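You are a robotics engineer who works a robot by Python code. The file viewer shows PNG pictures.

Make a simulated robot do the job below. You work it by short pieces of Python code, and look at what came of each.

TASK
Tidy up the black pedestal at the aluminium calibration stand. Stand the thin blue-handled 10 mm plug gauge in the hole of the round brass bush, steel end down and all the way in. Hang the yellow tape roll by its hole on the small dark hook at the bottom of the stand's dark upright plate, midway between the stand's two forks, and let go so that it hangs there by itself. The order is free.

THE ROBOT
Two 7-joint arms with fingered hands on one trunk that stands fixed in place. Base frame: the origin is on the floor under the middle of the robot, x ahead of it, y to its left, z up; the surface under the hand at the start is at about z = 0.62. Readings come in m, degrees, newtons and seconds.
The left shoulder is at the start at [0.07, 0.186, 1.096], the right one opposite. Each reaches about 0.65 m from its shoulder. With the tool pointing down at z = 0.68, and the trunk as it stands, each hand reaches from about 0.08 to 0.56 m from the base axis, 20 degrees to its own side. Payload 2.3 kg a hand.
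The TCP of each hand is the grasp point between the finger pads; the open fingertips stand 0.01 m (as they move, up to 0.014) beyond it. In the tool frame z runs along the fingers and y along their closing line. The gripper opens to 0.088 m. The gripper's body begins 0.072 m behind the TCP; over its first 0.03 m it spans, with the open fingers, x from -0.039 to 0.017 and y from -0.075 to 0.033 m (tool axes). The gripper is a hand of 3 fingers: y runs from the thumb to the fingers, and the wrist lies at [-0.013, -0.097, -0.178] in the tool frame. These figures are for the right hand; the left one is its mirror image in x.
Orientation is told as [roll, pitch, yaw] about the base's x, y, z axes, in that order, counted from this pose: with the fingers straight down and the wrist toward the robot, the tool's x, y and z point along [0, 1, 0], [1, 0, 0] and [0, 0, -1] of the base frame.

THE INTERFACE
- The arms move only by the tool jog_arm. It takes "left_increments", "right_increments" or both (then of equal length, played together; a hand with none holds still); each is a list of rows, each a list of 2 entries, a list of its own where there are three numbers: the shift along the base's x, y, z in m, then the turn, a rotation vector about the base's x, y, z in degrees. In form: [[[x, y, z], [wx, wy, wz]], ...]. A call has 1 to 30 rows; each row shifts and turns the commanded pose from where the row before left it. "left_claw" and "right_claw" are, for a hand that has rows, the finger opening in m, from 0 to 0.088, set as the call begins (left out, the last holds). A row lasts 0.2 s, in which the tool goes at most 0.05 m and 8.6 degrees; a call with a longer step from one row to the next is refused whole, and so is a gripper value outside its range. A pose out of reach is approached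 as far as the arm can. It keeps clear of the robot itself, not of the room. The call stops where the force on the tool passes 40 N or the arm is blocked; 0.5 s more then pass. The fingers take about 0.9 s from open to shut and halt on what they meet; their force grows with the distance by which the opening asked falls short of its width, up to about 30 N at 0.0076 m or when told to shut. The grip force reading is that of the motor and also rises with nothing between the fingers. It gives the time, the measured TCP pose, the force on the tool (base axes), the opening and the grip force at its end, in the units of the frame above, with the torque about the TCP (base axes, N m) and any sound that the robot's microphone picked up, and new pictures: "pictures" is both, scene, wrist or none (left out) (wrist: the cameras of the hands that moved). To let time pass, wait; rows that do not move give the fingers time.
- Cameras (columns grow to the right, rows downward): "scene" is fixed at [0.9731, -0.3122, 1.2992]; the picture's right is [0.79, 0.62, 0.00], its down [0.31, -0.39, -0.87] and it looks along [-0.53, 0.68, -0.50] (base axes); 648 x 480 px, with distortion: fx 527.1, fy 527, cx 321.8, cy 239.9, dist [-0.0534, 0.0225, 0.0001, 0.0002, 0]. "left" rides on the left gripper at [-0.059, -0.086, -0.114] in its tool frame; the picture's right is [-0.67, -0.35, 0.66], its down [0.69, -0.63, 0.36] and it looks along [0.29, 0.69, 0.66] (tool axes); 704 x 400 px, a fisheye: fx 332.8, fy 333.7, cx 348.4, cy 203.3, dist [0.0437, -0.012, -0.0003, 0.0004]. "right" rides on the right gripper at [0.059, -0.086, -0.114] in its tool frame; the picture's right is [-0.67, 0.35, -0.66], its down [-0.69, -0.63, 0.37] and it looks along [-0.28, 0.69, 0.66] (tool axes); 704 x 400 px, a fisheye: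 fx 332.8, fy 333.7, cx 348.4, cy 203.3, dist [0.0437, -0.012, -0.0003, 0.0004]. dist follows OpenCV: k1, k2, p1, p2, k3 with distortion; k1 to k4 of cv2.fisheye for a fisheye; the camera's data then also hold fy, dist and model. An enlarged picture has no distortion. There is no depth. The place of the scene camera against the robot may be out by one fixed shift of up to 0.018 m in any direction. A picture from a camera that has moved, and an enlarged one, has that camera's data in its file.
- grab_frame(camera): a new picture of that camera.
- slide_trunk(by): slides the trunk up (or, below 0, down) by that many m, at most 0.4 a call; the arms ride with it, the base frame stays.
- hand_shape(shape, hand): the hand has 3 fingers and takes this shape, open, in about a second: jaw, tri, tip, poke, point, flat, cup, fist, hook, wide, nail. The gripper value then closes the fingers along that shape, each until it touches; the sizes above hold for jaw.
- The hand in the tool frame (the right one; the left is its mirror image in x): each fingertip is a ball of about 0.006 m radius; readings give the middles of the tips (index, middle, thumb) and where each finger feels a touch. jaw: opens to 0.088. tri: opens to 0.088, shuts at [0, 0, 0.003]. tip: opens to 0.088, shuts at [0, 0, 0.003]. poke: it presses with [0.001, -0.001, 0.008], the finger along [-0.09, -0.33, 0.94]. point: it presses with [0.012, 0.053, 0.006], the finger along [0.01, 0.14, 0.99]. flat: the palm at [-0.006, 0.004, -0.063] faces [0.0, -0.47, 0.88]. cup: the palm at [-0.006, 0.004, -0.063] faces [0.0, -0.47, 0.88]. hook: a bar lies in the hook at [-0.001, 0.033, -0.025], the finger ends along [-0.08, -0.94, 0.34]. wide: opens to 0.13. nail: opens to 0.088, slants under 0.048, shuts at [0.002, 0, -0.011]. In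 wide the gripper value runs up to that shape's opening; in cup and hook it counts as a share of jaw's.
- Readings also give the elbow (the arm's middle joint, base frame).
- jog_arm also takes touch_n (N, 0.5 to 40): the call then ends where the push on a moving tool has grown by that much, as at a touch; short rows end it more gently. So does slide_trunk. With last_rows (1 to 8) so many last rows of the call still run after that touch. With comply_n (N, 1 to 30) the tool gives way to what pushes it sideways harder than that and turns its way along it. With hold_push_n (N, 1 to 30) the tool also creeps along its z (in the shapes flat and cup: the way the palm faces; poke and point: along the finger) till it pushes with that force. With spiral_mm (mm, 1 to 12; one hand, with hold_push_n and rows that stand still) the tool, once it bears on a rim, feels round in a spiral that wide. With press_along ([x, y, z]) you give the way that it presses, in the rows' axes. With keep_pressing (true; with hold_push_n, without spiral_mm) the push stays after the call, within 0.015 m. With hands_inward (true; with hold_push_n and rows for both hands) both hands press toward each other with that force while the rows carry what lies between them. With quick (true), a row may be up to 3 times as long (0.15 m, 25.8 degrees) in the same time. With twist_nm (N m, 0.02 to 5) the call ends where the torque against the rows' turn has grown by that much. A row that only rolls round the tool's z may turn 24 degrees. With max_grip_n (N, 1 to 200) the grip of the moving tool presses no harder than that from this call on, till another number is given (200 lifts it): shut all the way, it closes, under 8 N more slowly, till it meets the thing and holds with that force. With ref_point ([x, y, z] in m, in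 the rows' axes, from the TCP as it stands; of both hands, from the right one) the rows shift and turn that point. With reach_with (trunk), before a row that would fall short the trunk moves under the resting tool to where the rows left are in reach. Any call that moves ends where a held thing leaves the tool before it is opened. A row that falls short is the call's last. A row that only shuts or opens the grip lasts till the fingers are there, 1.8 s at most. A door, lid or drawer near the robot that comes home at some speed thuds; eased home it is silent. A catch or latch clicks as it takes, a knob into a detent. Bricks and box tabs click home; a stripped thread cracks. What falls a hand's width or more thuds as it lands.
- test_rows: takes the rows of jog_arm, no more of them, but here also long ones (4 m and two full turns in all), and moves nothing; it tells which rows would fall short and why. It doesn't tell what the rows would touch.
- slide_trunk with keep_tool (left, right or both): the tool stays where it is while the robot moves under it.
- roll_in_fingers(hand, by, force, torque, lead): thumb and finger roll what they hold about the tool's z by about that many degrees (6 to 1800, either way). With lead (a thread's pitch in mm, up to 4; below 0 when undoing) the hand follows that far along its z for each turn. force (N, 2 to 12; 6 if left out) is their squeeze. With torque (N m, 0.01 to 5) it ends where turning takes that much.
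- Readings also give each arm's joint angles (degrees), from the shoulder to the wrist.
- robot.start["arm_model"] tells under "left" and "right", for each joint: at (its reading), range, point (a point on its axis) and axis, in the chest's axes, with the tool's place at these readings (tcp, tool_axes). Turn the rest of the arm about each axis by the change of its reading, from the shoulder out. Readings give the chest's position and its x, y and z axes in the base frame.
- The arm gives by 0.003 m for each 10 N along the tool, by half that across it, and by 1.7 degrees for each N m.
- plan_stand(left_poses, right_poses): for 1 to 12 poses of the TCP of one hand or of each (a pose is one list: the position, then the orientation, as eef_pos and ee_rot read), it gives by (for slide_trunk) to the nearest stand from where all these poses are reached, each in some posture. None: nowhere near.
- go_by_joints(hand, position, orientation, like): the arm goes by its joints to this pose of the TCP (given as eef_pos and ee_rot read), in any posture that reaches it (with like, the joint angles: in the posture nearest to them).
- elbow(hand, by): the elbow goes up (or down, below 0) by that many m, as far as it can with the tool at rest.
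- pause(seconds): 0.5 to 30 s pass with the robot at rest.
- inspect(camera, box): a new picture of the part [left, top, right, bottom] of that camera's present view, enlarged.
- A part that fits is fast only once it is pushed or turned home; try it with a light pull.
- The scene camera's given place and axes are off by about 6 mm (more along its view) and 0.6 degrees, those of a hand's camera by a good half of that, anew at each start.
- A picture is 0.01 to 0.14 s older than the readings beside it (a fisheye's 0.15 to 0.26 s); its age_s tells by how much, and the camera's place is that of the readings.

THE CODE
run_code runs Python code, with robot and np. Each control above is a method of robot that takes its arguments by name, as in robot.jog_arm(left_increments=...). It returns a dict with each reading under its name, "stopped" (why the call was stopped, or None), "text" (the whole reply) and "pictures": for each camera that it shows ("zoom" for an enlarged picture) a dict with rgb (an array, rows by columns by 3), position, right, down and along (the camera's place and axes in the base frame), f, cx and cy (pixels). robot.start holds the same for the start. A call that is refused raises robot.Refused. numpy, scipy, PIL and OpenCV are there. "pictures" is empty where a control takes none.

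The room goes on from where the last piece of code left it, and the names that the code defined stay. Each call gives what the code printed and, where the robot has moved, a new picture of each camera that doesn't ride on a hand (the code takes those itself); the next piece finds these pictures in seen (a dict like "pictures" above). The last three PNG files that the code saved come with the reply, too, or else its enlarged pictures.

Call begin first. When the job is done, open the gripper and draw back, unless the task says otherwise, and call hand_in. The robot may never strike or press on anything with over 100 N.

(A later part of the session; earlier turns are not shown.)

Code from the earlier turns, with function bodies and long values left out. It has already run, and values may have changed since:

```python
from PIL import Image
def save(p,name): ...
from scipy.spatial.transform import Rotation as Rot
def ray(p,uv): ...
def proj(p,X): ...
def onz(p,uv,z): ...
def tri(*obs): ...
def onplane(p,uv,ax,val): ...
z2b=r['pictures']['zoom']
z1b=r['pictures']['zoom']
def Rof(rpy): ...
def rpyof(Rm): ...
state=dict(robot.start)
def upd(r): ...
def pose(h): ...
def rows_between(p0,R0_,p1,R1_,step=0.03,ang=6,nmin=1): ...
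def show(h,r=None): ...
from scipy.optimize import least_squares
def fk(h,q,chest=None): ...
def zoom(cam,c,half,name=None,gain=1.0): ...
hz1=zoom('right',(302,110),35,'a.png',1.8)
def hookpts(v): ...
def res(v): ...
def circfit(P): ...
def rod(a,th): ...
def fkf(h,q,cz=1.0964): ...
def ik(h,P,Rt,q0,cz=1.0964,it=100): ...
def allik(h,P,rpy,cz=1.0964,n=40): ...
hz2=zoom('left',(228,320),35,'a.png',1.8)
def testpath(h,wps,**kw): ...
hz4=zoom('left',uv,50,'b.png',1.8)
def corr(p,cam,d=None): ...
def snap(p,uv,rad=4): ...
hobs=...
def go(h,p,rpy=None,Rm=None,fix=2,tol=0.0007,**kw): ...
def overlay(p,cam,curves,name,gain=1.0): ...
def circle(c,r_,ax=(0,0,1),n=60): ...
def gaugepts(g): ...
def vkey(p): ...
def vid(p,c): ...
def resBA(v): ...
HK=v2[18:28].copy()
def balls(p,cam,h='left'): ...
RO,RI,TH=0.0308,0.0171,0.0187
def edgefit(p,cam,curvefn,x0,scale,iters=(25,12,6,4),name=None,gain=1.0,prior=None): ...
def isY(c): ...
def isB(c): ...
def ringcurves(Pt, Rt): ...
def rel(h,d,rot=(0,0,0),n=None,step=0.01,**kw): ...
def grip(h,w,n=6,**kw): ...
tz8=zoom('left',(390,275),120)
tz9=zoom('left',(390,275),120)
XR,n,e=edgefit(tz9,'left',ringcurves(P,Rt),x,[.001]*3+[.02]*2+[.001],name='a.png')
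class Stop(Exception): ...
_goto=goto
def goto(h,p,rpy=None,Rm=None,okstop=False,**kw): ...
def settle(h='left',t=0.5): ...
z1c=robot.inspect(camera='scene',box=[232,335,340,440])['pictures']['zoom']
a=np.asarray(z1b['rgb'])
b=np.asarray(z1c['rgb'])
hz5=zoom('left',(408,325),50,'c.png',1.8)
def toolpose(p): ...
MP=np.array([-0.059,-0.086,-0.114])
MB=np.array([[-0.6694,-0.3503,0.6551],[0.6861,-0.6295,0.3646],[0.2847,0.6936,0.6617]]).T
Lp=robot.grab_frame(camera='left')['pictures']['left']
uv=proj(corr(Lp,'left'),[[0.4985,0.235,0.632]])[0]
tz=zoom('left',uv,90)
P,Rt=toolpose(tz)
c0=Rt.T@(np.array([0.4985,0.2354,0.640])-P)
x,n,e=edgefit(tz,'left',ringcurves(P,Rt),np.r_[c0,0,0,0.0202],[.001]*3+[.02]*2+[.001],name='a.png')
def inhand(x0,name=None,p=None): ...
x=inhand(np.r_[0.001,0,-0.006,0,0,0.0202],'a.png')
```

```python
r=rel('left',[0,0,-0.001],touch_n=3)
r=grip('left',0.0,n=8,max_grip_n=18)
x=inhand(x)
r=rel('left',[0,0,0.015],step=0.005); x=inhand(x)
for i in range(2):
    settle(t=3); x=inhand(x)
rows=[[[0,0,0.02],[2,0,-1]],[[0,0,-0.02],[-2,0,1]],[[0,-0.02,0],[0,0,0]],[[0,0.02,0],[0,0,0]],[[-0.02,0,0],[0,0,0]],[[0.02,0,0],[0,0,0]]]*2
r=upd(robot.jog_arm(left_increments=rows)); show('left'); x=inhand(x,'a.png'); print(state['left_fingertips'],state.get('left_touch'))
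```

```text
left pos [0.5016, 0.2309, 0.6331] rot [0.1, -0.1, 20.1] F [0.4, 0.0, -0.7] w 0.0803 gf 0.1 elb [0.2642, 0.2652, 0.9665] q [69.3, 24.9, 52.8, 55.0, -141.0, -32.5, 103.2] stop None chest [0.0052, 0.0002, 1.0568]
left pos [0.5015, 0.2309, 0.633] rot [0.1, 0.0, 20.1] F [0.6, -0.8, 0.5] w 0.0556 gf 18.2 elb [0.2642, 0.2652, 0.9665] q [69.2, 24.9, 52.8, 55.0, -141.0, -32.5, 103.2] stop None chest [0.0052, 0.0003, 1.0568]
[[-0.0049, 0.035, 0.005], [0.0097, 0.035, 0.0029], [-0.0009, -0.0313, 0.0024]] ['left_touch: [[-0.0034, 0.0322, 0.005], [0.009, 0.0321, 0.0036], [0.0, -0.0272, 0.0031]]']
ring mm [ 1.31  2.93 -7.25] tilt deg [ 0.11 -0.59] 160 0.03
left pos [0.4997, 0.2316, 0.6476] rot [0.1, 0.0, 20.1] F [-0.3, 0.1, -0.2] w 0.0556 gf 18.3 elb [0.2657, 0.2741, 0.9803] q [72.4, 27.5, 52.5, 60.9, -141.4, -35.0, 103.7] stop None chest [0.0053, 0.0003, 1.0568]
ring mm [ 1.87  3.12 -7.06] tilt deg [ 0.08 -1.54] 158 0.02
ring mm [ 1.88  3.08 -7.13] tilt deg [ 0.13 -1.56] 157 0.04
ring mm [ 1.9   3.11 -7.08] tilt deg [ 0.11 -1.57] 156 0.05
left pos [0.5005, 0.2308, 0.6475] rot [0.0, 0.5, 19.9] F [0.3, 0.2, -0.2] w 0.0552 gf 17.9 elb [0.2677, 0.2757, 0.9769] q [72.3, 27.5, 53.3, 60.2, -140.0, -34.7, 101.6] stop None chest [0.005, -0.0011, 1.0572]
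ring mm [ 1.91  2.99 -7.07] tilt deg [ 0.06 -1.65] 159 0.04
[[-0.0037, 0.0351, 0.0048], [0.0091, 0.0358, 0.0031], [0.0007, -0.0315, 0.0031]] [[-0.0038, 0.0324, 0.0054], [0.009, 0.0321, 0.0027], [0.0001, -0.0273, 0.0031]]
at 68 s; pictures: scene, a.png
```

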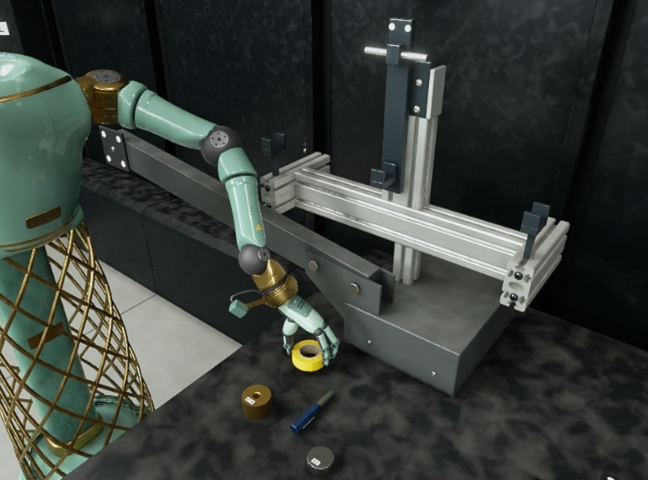

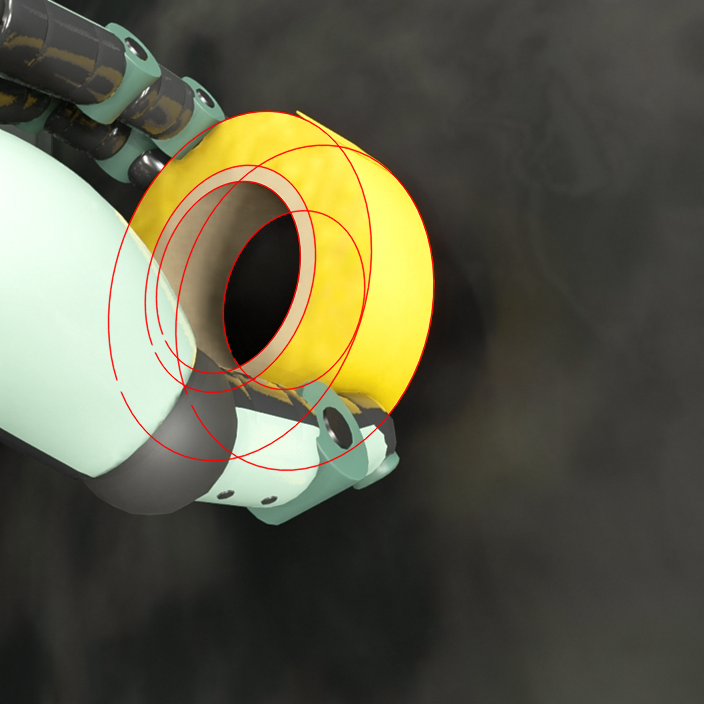

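```python
testpath('left',[((0.50,0.22,0.80),(0,0,20)),((0.51,0.25,0.93),(10,0,10)),((0.534,0.32,1.0),(30,0,0)),((0.534,0.385,0.95),(30,0,0)),((0.534,0.40,0.93),(80,0,0)),((0.534,0.34,0.93),(80,0,0))])
for zt in (0.69,0.74,0.79,0.85):
    r=goto('left',[0.50,0.22,zt],[0,0,20],step=0.01); x=inhand(x)
```

```text
13 every row is in reach
left fingertips at the last pose, as now bent (base frame): [[0.569, 0.344, 0.926], [0.568, 0.344, 0.939], [0.503, 0.343, 0.93]]
left pos [0.4989, 0.2203, 0.6907] rot [0.2, -0.1, 19.9] F [0.1, 0.1, -0.7] w 0.0552 gf 17.7 elb [0.2723, 0.2894, 1.0097] q [80.9, 31.7, 53.0, 74.3, -139.3, -42.8, 102.4] stop None chest [0.0039, -0.0008, 1.0556]
ring mm [ 1.89  2.92 -7.13] tilt deg [ 0.11 -1.57] 156 0.02
left pos [0.4993, 0.22, 0.7405] rot [0.2, -0.1, 19.9] F [0.2, -0.3, -0.3] w 0.059 gf 17.4 elb [0.2671, 0.3082, 1.0466] q [90.7, 36.1, 52.4, 84.3, -133.7, -47.8, 98.4] stop None chest [0.0038, -0.0007, 1.0556]
ring mm [ 1.99  2.67 -6.87] tilt deg [ 0.07 -0.01] 156 0.1
left pos [0.5006, 0.2185, 0.7892] rot [-0.1, -0.1, 20.1] F [-0.4, 0.0, -0.5] w 0.0569 gf 18.2 elb [0.2576, 0.3192, 1.0711] q [97.4, 39.5, 55.5, 90.3, -127.8, -53.3, 92.7] stop None chest [0.0039, -0.0002, 1.059]
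ring mm [ 1.16  2.78 -7.11] tilt deg [ 0.28 -0.14] 167 0.31
left pos [0.5008, 0.2206, 0.8513] rot [-0.1, -0.1, 20.1] F [-1.0, 0.8, -0.4] w 0.0565 gf 17.3 elb [0.244, 0.3277, 1.1044] q [108.2, 42.6, 56.3, 95.0, -118.2, -58.4, 85.3] stop None chest [0.0038, -0.0002, 1.059]
ring mm [ 1.52  2.77 -7.14] tilt deg [ 0.42 -0.03] 164 0.16
at 75 s; pictures: scene, 127_zoom.png, 129_zoom.png, 131_zoom.png
```

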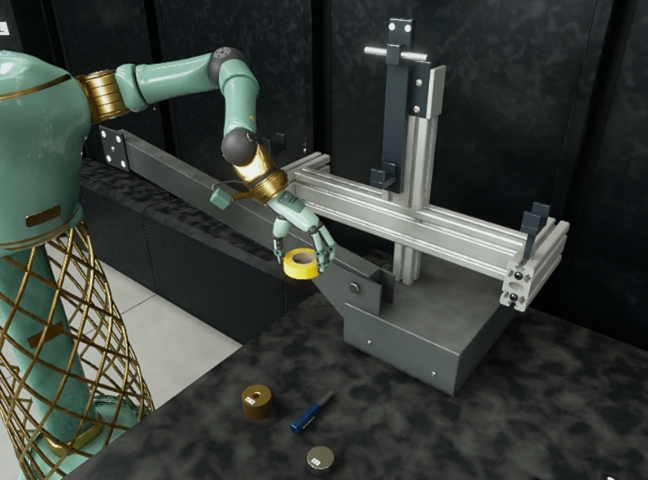

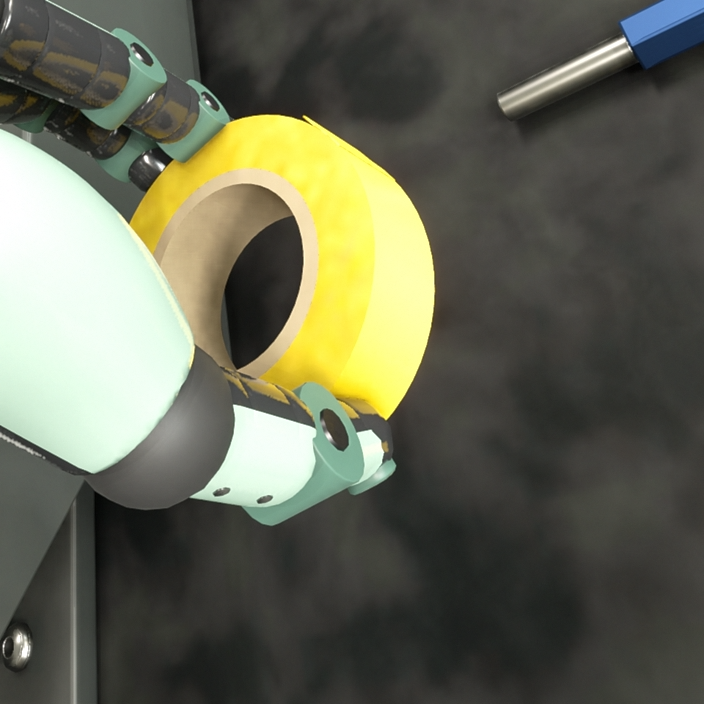

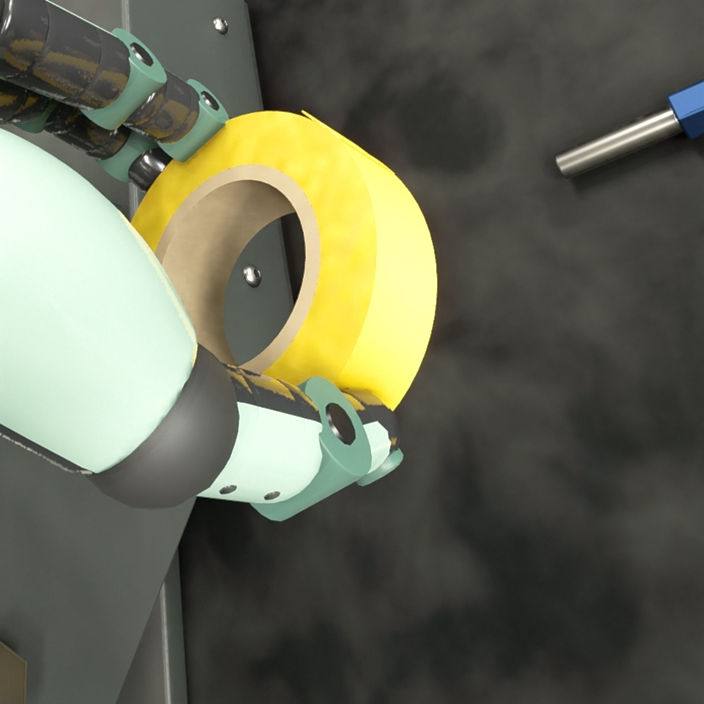

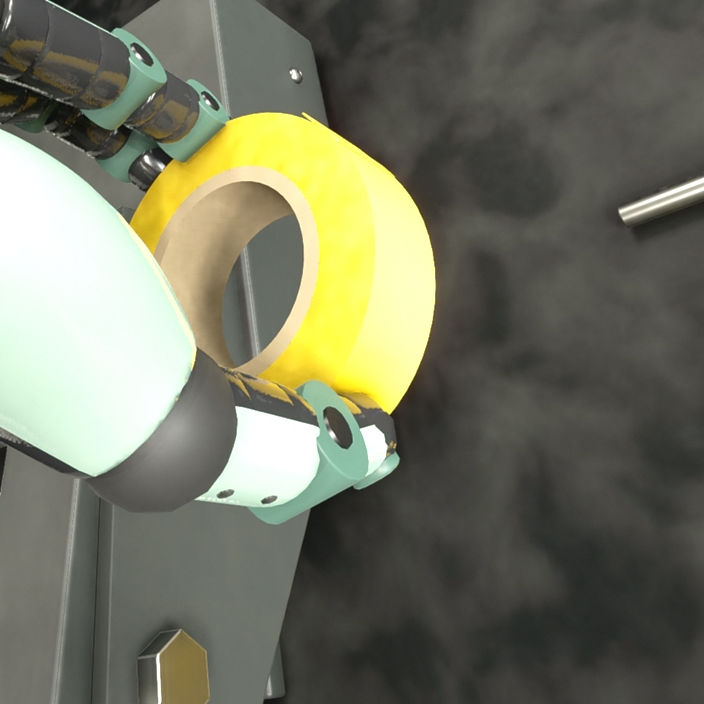

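```python
# 2-D clearance (mm) between ring walls and hook, y from hook front, z from hook bottom
w_,ta,Hh,tl,yb,yp=HK[3:9]*1000
ch=np.sqrt((RI*1000)**2-(w_/2)**2)
rects=[(0,yp,0,ta),(0,tl,0,Hh),(yb,yp,0,Hh),(yp,yp+10,-20,200)]
def rectdist(pts,r):
    dx=np.maximum(r[0]-pts[...,0],pts[...,0]-r[1]); dz=np.maximum(r[2]-pts[...,1],pts[...,1]-r[3])
    return np.where((dx<0)&(dz<0),np.maximum(dx,dz),np.hypot(np.maximum(dx,0),np.maximum(dz,0)))
def clear(yc,zc,th):
    a=np.array([np.cos(np.radians(th)),-np.sin(np.radians(th))]); n=np.array([-a[1],a[0]]); c=np.stack([yc,zc],-1); T=TH*500
    best=np.full(np.shape(yc),1e9)
    for n0,n1 in((ch,RO*1000),(-RO*1000,-ch)):
        for s_ in(-T,T):
            for n_ in(n0,n1):
                for r in rects: best=np.minimum(best,rectdist(c+s_*a+n_*n,r))
        for r in rects:
            for p in((r[0],r[2]),(r[0],r[3]),(r[1],r[2]),(r[1],r[3])):
                d=np.array(p)-c; best=np.minimum(best,rectdist(np.stack([d@a,d@n],-1),(-T,T,n0,n1)))
    return best
Y,Z=np.meshgrid(np.arange(-10,30,0.25),np.arange(0,24,0.25))
for th in range(65,-1,-5):
    C=clear(Y,Z,th); a=np.radians(th)
    ok=(Y*np.cos(a)-Z*np.sin(a)>-12-0.0*th)&((-Y*np.sin(a)-Z*np.cos(a))>-20)
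    C=np.where(ok,C,-9); i=np.unravel_index(np.argmax(C),C.shape); print(th,Y[i],Z[i],round(C[i],2))
r=goto('left',[0.51,0.25,0.93],[10,0,10],step=0.01,ang=2); x=inhand(x)
r=goto('left',[0.531,0.335,0.99],[30,0,0],step=0.01,ang=2); x=inhand(x)
Lp=robot.grab_frame(camera='left')['pictures']['left']; save(Lp,'a.png')
hz6=zoom('left',(400,310),85,'b.png',1.5)
sz=zoom('scene',(372,165),45,'c.png',1.5)
```

```text
65 5.5 15.75 1.73
60 3.0 15.5 2.83
55 3.25 13.5 2.13
50 4.0 11.75 1.8
45 5.25 10.25 1.58
40 6.5 8.75 1.5
35 8.0 7.75 1.6
30 9.5 6.75 1.89
25 11.5 5.75 2.32
20 13.5 5.5 3.09
15 16.0 5.5 4.19
10 18.25 5.5 5.23
5 20.25 5.5 6.18
0 22.25 5.5 7.04
left pos [0.5084, 0.2499, 0.9286] rot [10.1, 0.2, 10.0] F [-0.2, 0.6, -0.1] w 0.0565 gf 17.9 elb [0.2332, 0.3269, 1.1374] q [120.4, 42.6, 57.2, 88.7, -104.3, -64.3, 56.1] stop None chest [0.0045, -0.0009, 1.0552]
ring mm [ 1.71  3.18 -6.62] tilt deg [ 0.09 -0.14] 141 0.09
left pos [0.5332, 0.3356, 0.9901] rot [29.8, -0.2, -0.1] F [-1.3, 0.4, 0.3] w 0.0565 gf 17.9 elb [0.2286, 0.3253, 1.1494] q [124.5, 42.0, 55.3, 74.0, -105.5, -65.1, 24.1] stop None chest [0.0051, 0.0009, 1.056]
ring mm [ 1.76  3.23 -6.62] tilt deg [0.33 0.15] 159 0.42
at 81 s; pictures: scene, a.png, b.png, c.png
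```

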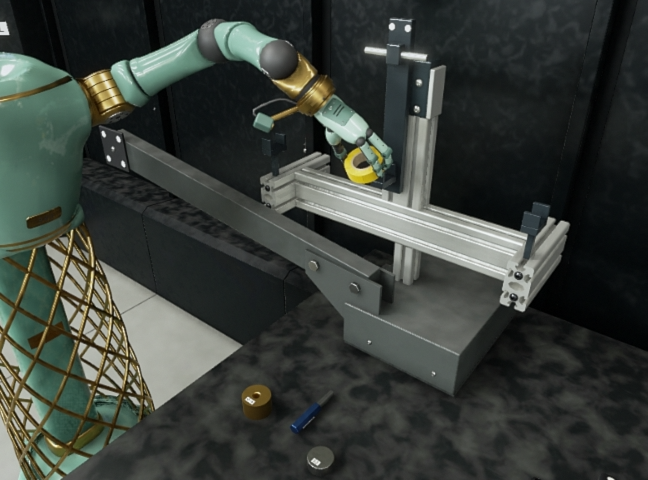

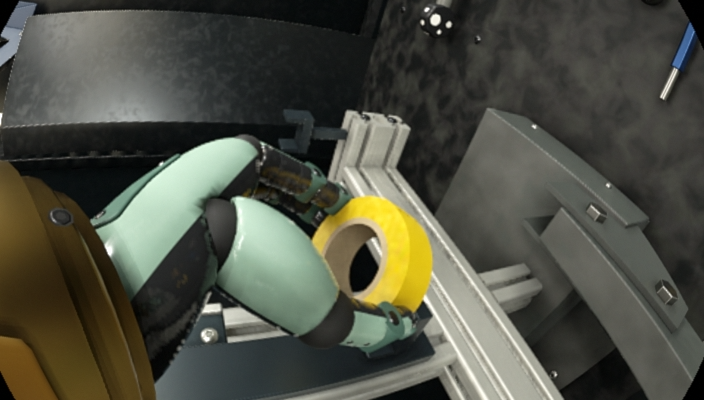

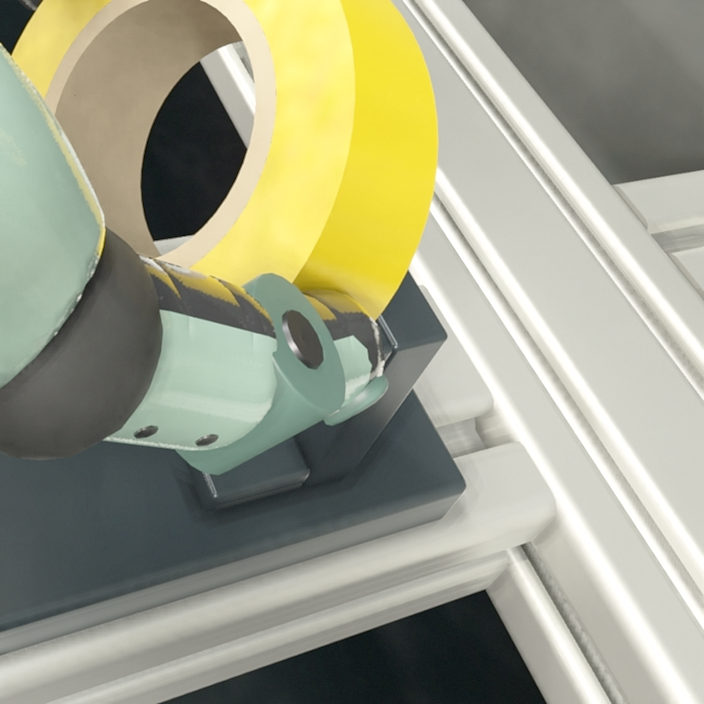

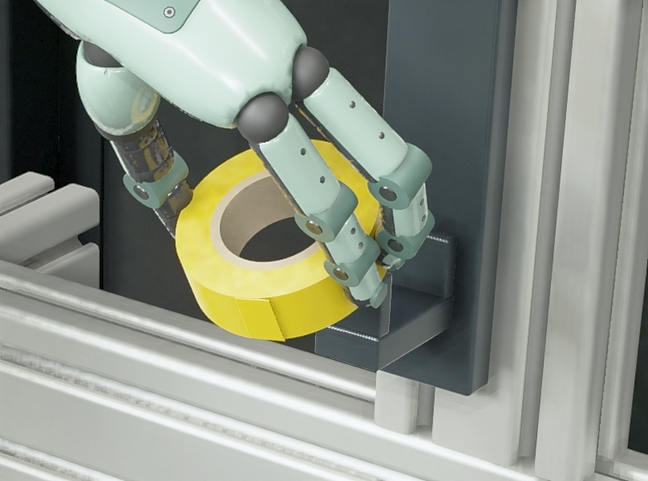

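```python
LM=hookpts(HK)
def pnp(p,cam,obs):
    q0=corr(p,cam); piv=LM['BL']
    def mk(d):
        q=dict(q0); Rr=Rot.from_rotvec(d[3:]).as_matrix()
        q['position']=q0['position']+d[:3]
        for k in('right','down','along'): q[k]=Rr@q0[k]
        return q
    def f(d):
        q=mk(d); return np.r_[np.concatenate([(proj(q,LM[k])[0]-uv)/2.0 for k,uv in obs.items()]),d[:3]/0.003,d[3:]/0.002]
    s_=least_squares(f,np.zeros(6),x_scale=0.001); return mk(s_.x),s_.x,np.abs(s_.fun[:-6]).max()*2
o5=dict(TR=(208,150),TRb=(192,187),TL=(318,356),TLb=(298,392),MR=(369,124),ML=(486,319),BR=(453,106),BL=(570,298),bTL=(183,563),bTR=(97,357),bBL=(338,517),bBR=(244,323),aBL=(397,522))
q5,d5,e=pnp(hz5,'left',o5); print(d5,e)
q4,d4,e=pnp(hz4,'left',hobs[2][2]); print(d4,e)
q1,d1,e=pnp(hz1,'right',hobs[0][2]); print(d1,e)
q2,d2,e=pnp(hz2,'left',hobs[4][2]); print(d2,e)
qs,ds,e=pnp(z2b,'scene',hobs[1][2]); print(ds,e)
LM['pBL'],e=tri((q5,(591,537)),(q4,(650,512)),(q1,(102,360)),(q2,(703,522))); print(LM['pBL'],e)
LM['pBLb'],e=tri((q5,(549,592)),(q4,(615,576)),(q1,(94,323)),(q2,(650,581))); print(LM['pBLb'],e)
H0=np.array([HK[0],HK[1],HK[2]])
def measure(pl,obs,ps,names=('a.png','b.png')):
    global x
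    P,Rt=toolpose(pl); cen=P+Rt@(x[:3]+Rot.from_rotvec([x[3],x[4],0]).as_matrix()[:,2]*TH/2); A=Rt@Rot.from_rotvec([x[3],x[4],0]).as_matrix()
    Am=np.eye(3)/0.003**2; b=np.zeros(3)
    print('by readings',np.round((cen-H0)*1000,1),'axis',A[:,2],'theta',round(np.degrees(np.arctan2(-A[2,2],A[1,2])),1))
    if obs:
        q,d,e=pnp(pl,'left',obs); dl=d[:3]+np.cross(d[3:],cen-pl['position']); vv=np.mean([LM[k] for k in obs],0)-q['position']; vv/=np.linalg.norm(vv)
        M=(np.eye(3)-np.outer(vv,vv))/0.0004**2; Am+=M; b+=M@dl; print(' left',np.round(dl*1000,1),round(e,1))
    if ps is not None:
        fn=ringcurves(P,Rt); qS=corr(ps,'scene'); vv=cen-qS['position']; vv/=np.linalg.norm(vv); e1=np.cross(vv,[0,0,1]); e1/=np.linalg.norm(e1); e2=np.cross(vv,e1)
        def fn2(u): return [(c+u[0]*e1+u[1]*e2,t) for c,t in fn(x)]
        u,n,e=edgefit(ps,'scene',fn2,[0,0],[.001]*2,iters=(20,10,5,3),name=names[1],gain=1.5)
        dsn=u[0]*e1+u[1]*e2+ds[:3]+np.cross(ds[3:],cen-qS['position']); M=(np.eye(3)-np.outer(vv,vv))/0.0003**2; Am+=M; b+=M@dsn; print(' scene',np.round(dsn*1000,1),n,round(e,2))
    dd=np.linalg.solve(Am,b); c=(cen+dd-H0)*1000; print('offset',np.round(dd*1000,1),'ring centre rel. hook mm',np.round(c,1))
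    return c,A
c,A=measure(hz6,dict(BL=(449,336),ML=(396,349),aBL=(350,476),bBL=(308,477),pBL=(467,484),pBLb=(438,521)),sz)
```

```text
[ 0.0002 -0.0006  0.0003 -0.0021  0.0009  0.0024] 4.317128461873892
[-0.0012  0.0001 -0.0003 -0.0001 -0.0002  0.0011] 3.4949053865246924
[ 0.0007 -0.0017 -0.0003  0.0011  0.0016 -0.0005] 5.278396202802469
[ 0.0015  0.001  -0.0012  0.      0.0007  0.0001] 3.415856461552039
[-0.0004  0.0004 -0.0001 -0.0006  0.0009 -0.0006] 2.6081997209295196
[0.5151 0.4248 0.9095] [0.0002, 0.0002, 0.0003, 0.0004]
[0.515 0.437 0.909] [0.0004, 0.0003, 0.0003, 0.0003]
by readings [  1.5 -40.   55.1] axis [ 0.0013  0.4998 -0.8661] theta 60.0
 left [ 0.8  0.5 -1.3] 5.1
 scene [-1.  -0.2 -0.6] 161 0.47
offset [-0.  -1.5  0.1] ring centre rel. hook mm [  1.5 -41.6  55.2]
at 81 s; pictures: b.png
```

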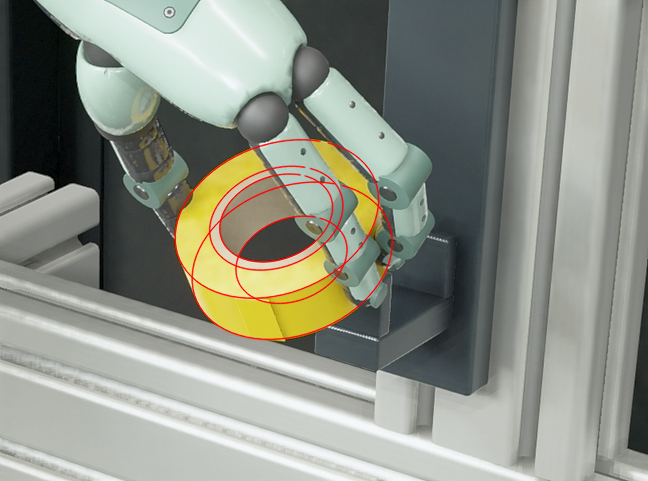

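```python
r=rel('left',(np.array([0,-12.1,41.5])-c)/1000,step=0.004,touch_n=3)
settle()
x=inhand(x)
hz7=zoom('left',(390,305),90,'a.png',1.5)
sz=zoom('scene',(378,170),38,'c.png',1.5)
c,A=measure(hz7,None,sz)
```

```text
left pos [0.5302, 0.3668, 0.9766] rot [29.8, -0.2, -0.1] F [0.3, 1.0, -1.1] w 0.0565 gf 18.1 elb [0.2198, 0.338, 1.1401] q [123.7, 46.0, 53.5, 73.3, -106.1, -61.2, 21.0] stop None chest [0.0051, 0.001, 1.0561]
ring mm [ 1.73  3.17 -6.7 ] tilt deg [0.39 0.27] 160 0.11
by readings [ -0.9 -10.   42.4] axis [-0.002   0.5009 -0.8655] theta 59.9
 scene [-0.9 -0.4 -1.2] 163 0.47
offset [-0.6 -0.9 -1. ] ring centre rel. hook mm [ -1.5 -10.8  41.4]
at 84 s; pictures: scene, a.png, c.png, b.png
```

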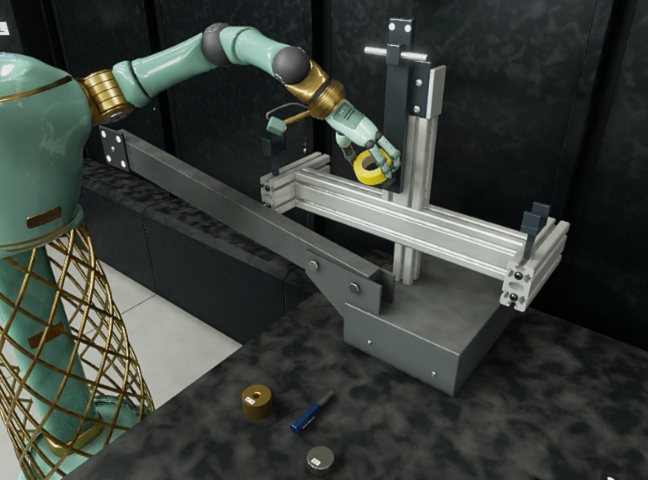

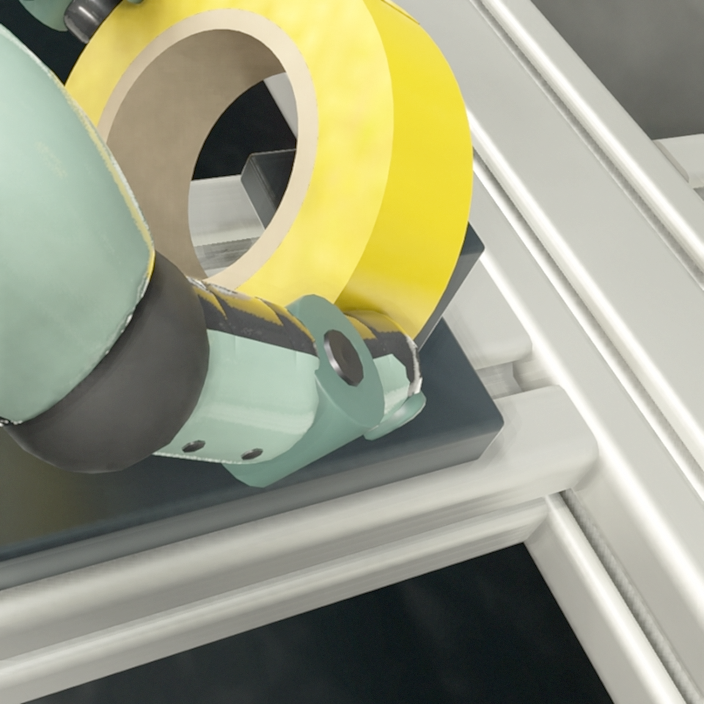

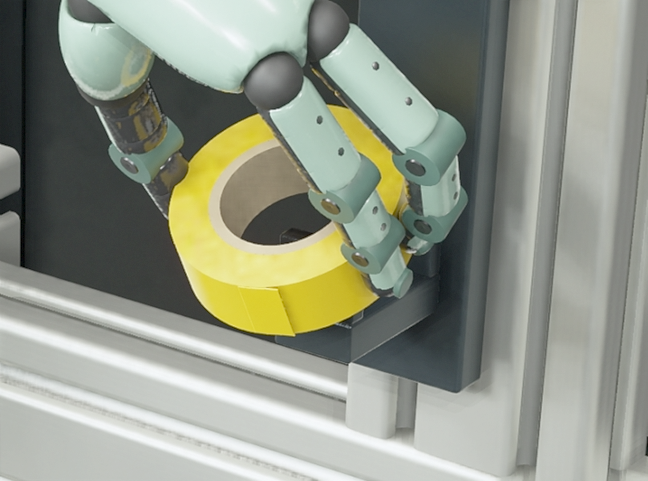

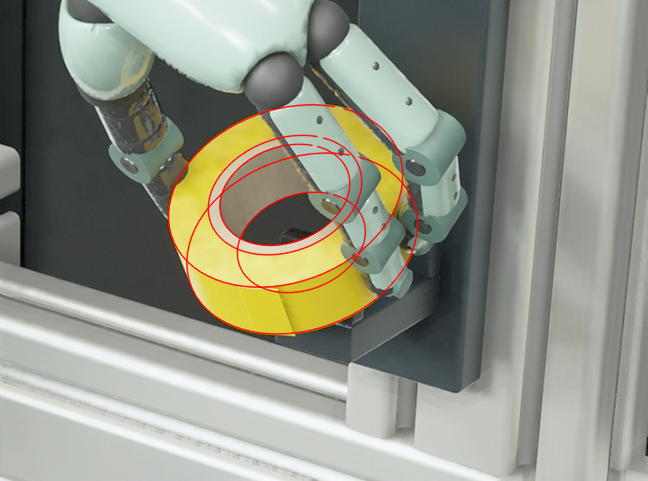

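```python
c,A=measure(hz7,dict(BL=(486,248),TR=(249,153),TRb=(240,180),pBL=(505,423),pBLb=(478,459)),sz)
def ns2yz(n_,s_,th):
    t=np.radians(th); return np.array([0,n_*np.sin(t)+s_*np.cos(t),n_*np.cos(t)-s_*np.sin(t)])
def yz2ns(c,th):
    t=np.radians(th); return c[1]*np.sin(t)+c[2]*np.cos(t),c[1]*np.cos(t)-c[2]*np.sin(t)
print(yz2ns(c,60))
r=rel('left',(ns2yz(10.5,-39,60)-c)/1000,n=2,touch_n=2.5)
if not r['stopped']:
    r=rel('left',(ns2yz(0,14,60))/1000,step=0.002,touch_n=2.5)
settle(); print(state['left_mean force'])
x=inhand(x)
hz8=zoom('left',(390,305),90,'a.png',1.5)
sz=zoom('scene',(378,172),38,'c.png',1.5)
c,A=measure(hz8,None,sz); print(yz2ns(c,60))
```

```text
by readings [ -0.9 -10.   42.4] axis [-0.002   0.5009 -0.8655] theta 59.9
 left [ 0.6 -1.7 -0.5] 2.1
 scene [-0.9 -0.4 -1.2] 163 0.47
offset [ 0.3 -2.2 -0.3] ring centre rel. hook mm [ -0.6 -12.2  42.1]
(np.float64(10.504821768438083), np.float64(-42.57047718799555))
left pos [0.5301, 0.3671, 0.9735] rot [29.8, -0.2, -0.1] F [-0.1, 0.3, -1.1] w 0.0565 gf 17.9 elb [0.221, 0.3406, 1.138] q [123.5, 46.2, 53.3, 73.4, -106.3, -60.8, 21.2] stop None chest [0.0051, 0.0011, 1.0561]
left pos [0.5304, 0.3743, 0.962] rot [29.8, -0.2, -0.1] F [-0.1, 0.5, -0.6] w 0.0565 gf 18.2 elb [0.2214, 0.3387, 1.133] q [122.1, 47.0, 52.4, 73.0, -107.0, -58.6, 21.3] stop None chest [0.0052, 0.0011, 1.0561]
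[-0.06, 0.27, -0.5]
ring mm [ 1.81  3.34 -6.47] tilt deg [0.21 0.28] 152 0.09
by readings [ 1.6 -1.1 28.1] axis [ 0.0006  0.5011 -0.8654] theta 59.9
 scene [-2.1 -1.  -0.8] 158 0.5
offset [-1.8 -1.4 -0.6] ring centre rel. hook mm [-0.2 -2.5 27.5]
(np.float64(11.58342650600128), np.float64(-25.073303414012205))
at 87 s; pictures: scene, a.png, c.png, b.png
```

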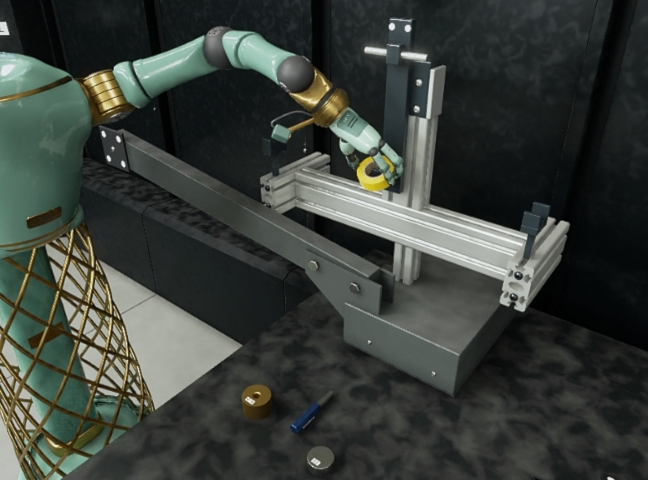

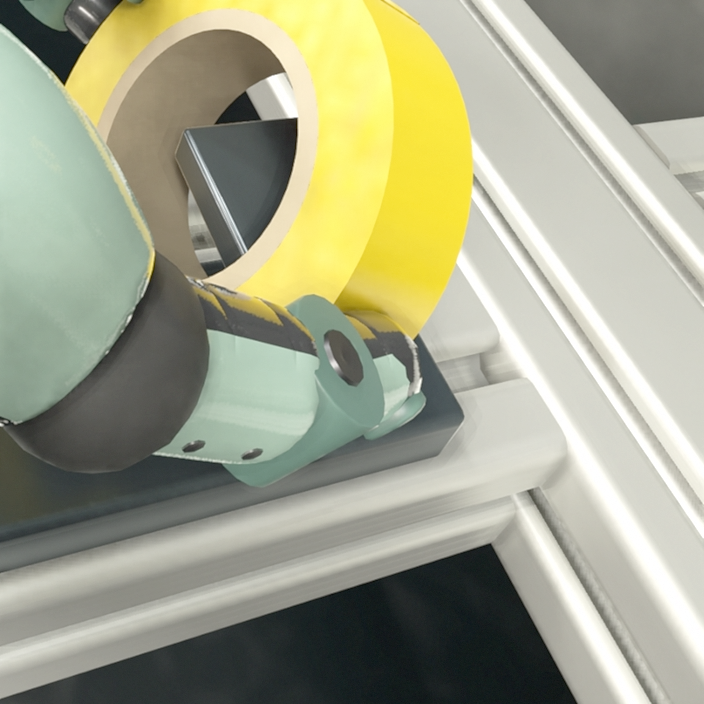

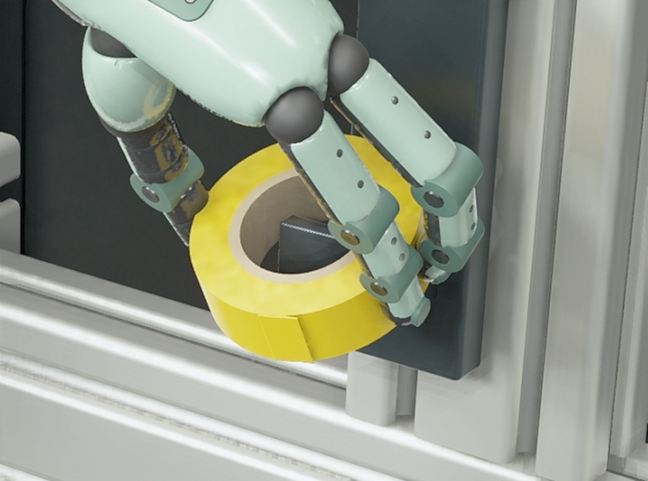

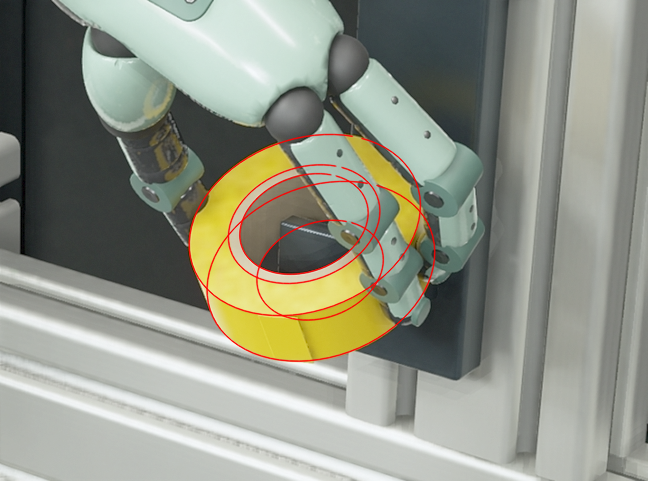

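```python
c,A=measure(hz8,dict(TR=(184,128),TRb=(175,157),pBL=(467,418),pBLb=(441,455)),sz)
PATH={60:(3.0,15.5),55:(3.25,13.5),50:(4.0,11.75),45:(5.25,10.25),40:(6.5,8.75),35:(8,7.75),30:(9.5,6.75),25:(11.5,5.75),20:(13.5,5.3),15:(16,4.5),10:(18,3.5),5:(19.5,2),0:(20,1)}
def follow(c,th0,ths,touch=3,sub=2):
    P,Rt=pose('left'); ref=Rt@(x[:3]+np.array([0,0,TH/2])); rows=[]; cur=np.array(c,float); t=th0
    for th in ths:
        tg=np.array([0,*PATH[th]]); d=(tg-cur)/1000; n=int(max(sub,np.ceil(np.linalg.norm(d)/0.002)))
        rows+=[[(d/n).tolist(),[(t-th)/n,0,0]]]*n; cur=tg; t=th
    r=upd(robot.jog_arm(left_increments=rows,ref_point=ref.tolist(),touch_n=touch)); show('left'); return r
def look():
    global x,hzc,sz,c,A,thc
    settle(); print('meanF',state['left_mean force'],state['left_torque'])
    x=inhand(x)
    hzc=zoom('left',(375,295),95,'a.png',1.5)
    sz=zoom('scene',(378,178),38,'c.png',1.5)
    c,A=measure(hzc,None,sz); thc=np.degrees(np.arctan2(-A[2,2],A[1,2]))
r=follow(c,60,[60,55,50])
look()
```

```text
by readings [ 1.6 -1.1 28.1] axis [ 0.0006  0.5011 -0.8654] theta 59.9
 left [-0.3 -1.5 -0.5] 1.4
 scene [-2.1 -1.  -0.8] 158 0.5
offset [-1.  -2.6  0.1] ring centre rel. hook mm [ 0.6 -3.7 28.2]
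left pos [0.5305, 0.3813, 0.9442] rot [40.0, -0.1, -0.1] F [0.1, 0.6, -0.3] w 0.0567 gf 18.0 elb [0.2286, 0.3382, 1.127] q [119.5, 45.6, 49.5, 78.3, -120.0, -60.9, 29.8] stop None chest [0.0052, 0.0009, 1.056]
meanF [0.26, -0.1, -0.38] [0.01, -0.02, 0.05]
ring mm [ 2.02  2.84 -6.8 ] tilt deg [0.06 0.4 ] 142 0.32
by readings [-1.6  4.7 11.5] axis [ 0.0035  0.6464 -0.763 ] theta 49.7
 scene [ 0.1  0.5 -0.6] 135 0.01
offset [ 0.3  0.  -0.3] ring centre rel. hook mm [-1.3  4.7 11.2]
at 90 s; pictures: scene, a.png, c.png, b.png
```

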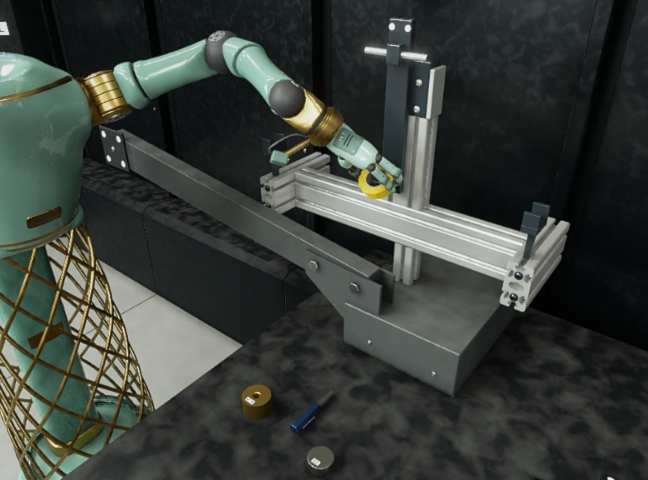

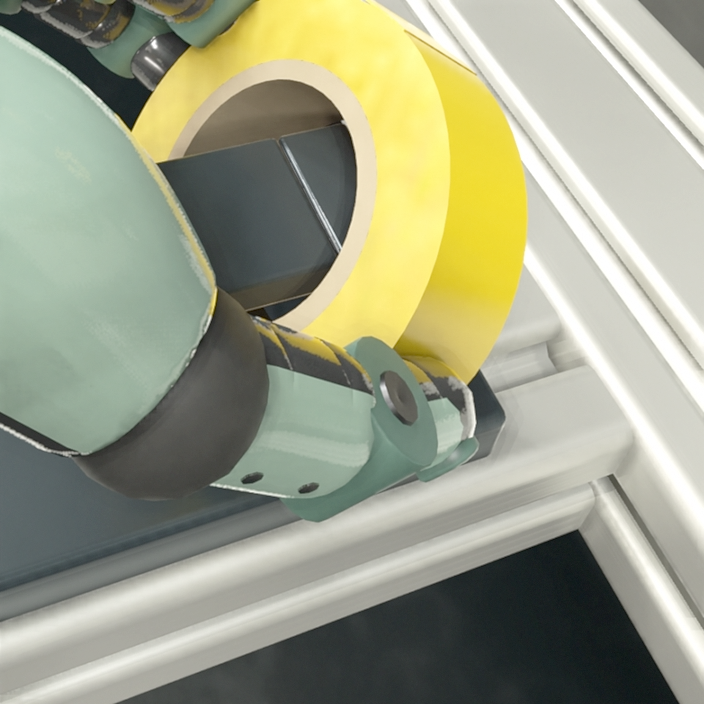

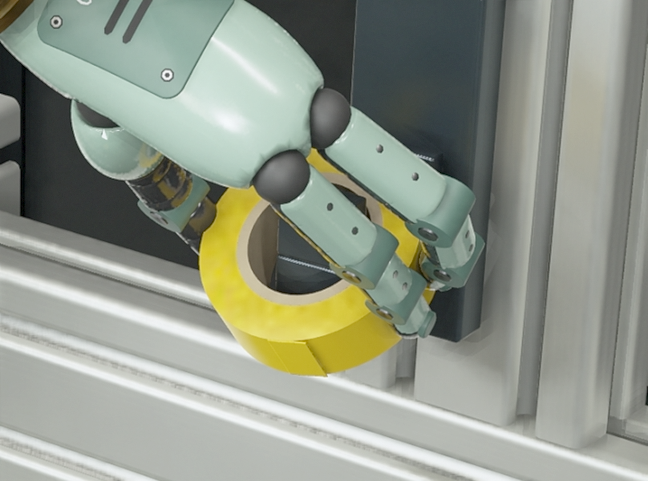

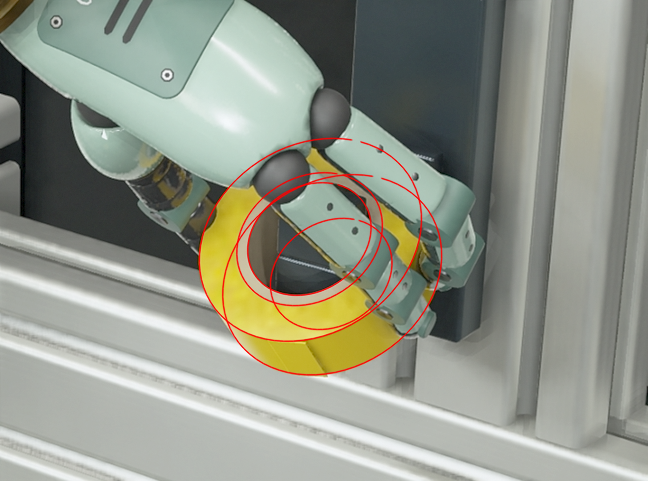

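```python
c,A=measure(hzc,dict(MR=(277,139),pBL=(507,417),pBLb=(489,454)),sz)
r=follow(c,50,[45,40,35,30])
look()
```

```text
by readings [-1.6  4.7 11.5] axis [ 0.0035  0.6464 -0.763 ] theta 49.7
 left [ 1.1 -1.7  0.9] 2.6
 scene [ 0.1  0.5 -0.6] 135 0.01
offset [ 1.2 -1.4  0.5] ring centre rel. hook mm [-0.4  3.3 12. ]
left pos [0.5292, 0.3871, 0.9384] rot [59.7, -0.1, -0.1] F [-0.2, 0.3, 0.2] w 0.0566 gf 18.3 elb [0.2478, 0.3147, 1.1252] q [116.2, 38.1, 41.1, 82.1, -136.1, -69.0, 40.3] stop None chest [0.0053, 0.0007, 1.056]
meanF [0.68, 0.23, -0.65] [0.01, 0.04, -0.01]
ring mm [ 1.85  2.92 -7.  ] tilt deg [ 0.06 -0.34] 137 0.41
by readings [ 0.3 12.6  5.7] axis [ 0.0032  0.8609 -0.5088] theta 30.6
 scene [-1.4 -0.1  0.1] 94 0.5
offset [-1.1 -0.5  0.4] ring centre rel. hook mm [-0.8 12.1  6. ]
at 93 s; pictures: scene, a.png, c.png, b.png
```

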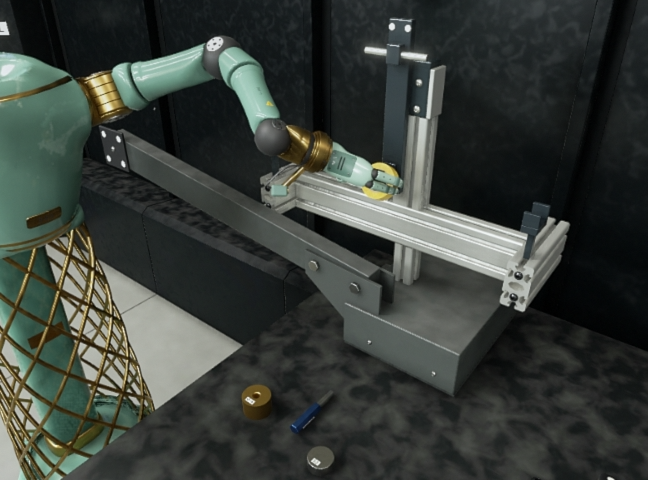

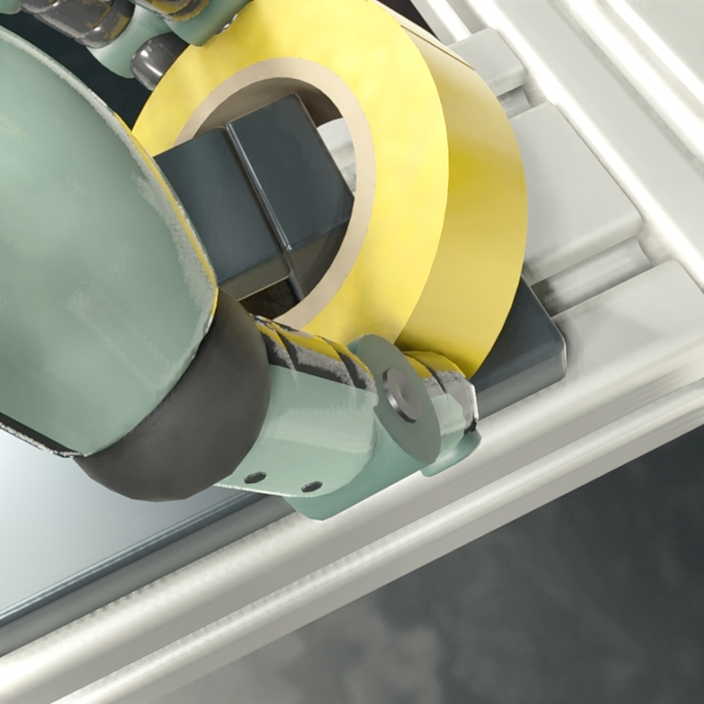

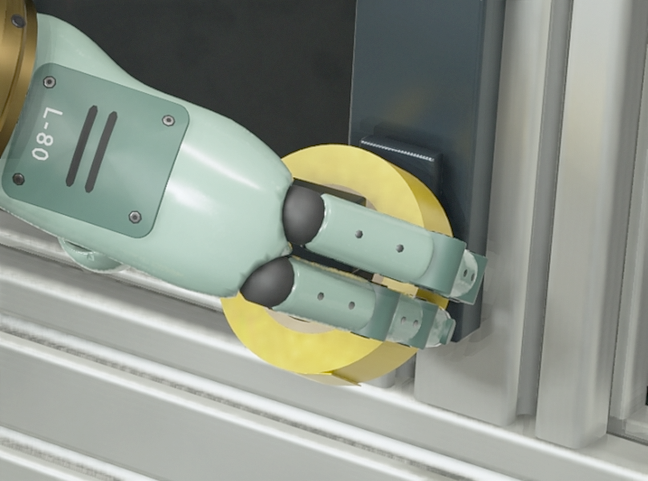

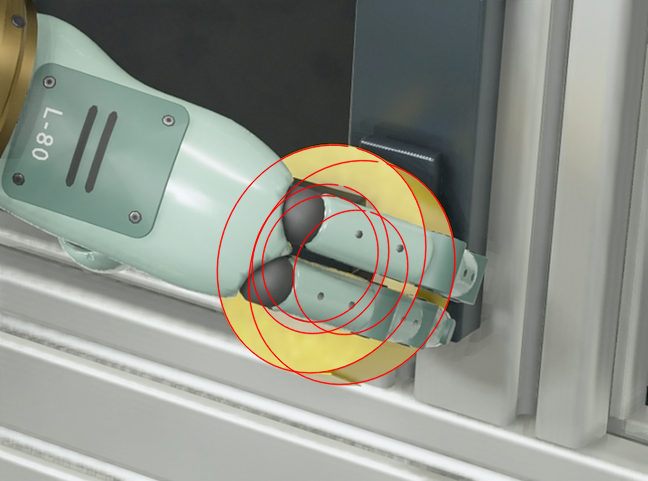

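```python
c,A=measure(hzc,dict(MR=(226,125),BR=(298,92),ML=(287,250),pBL=(567,341),pBLb=(566,377)),sz)
testpath('left',[((0.53,0.397,0.934),(85,0,0)),((0.53,0.32,0.94),(85,0,0))])
r=follow(c,30,[25,20,15,10,5])
look()
```

```text
by readings [ 0.3 12.6  5.7] axis [ 0.0032  0.8609 -0.5088] theta 30.6
 left [-0.3 -2.1  1.4] 3.5
 scene [-1.4 -0.1  0.1] 94 0.5
offset [-0.2 -2.   1.2] ring centre rel. hook mm [ 0.1 10.5  6.9]
3 every row is in reach
left fingertips at the last pose, as now bent (base frame): [[0.566, 0.323, 0.934], [0.566, 0.322, 0.948], [0.5, 0.321, 0.939]]
left pos [0.5314, 0.3964, 0.932] rot [84.9, -0.4, -0.1] F [0.9, 0.4, -0.4] w 0.0581 gf 18.0 elb [0.2742, 0.2806, 1.0961] q [106.3, 27.3, 30.7, 77.3, -149.3, -80.7, 46.9] stop None chest [0.0044, -0.0005, 1.0574]
meanF [0.07, 0.21, 0.15] [0.01, 0.01, -0.04]
ring mm [ 1.57  2.6  -7.27] tilt deg [ 0.15 -0.43] 133 0.4
by readings [-0.9 18.3 -0.1] axis [ 0.0023  0.9949 -0.1005] theta 5.8
 scene [-0.1  1.6  1.8] 89 0.45
offset [0.2 1.2 2. ] ring centre rel. hook mm [-0.8 19.5  2. ]
at 96 s; pictures: scene, a.png, c.png, b.png
```

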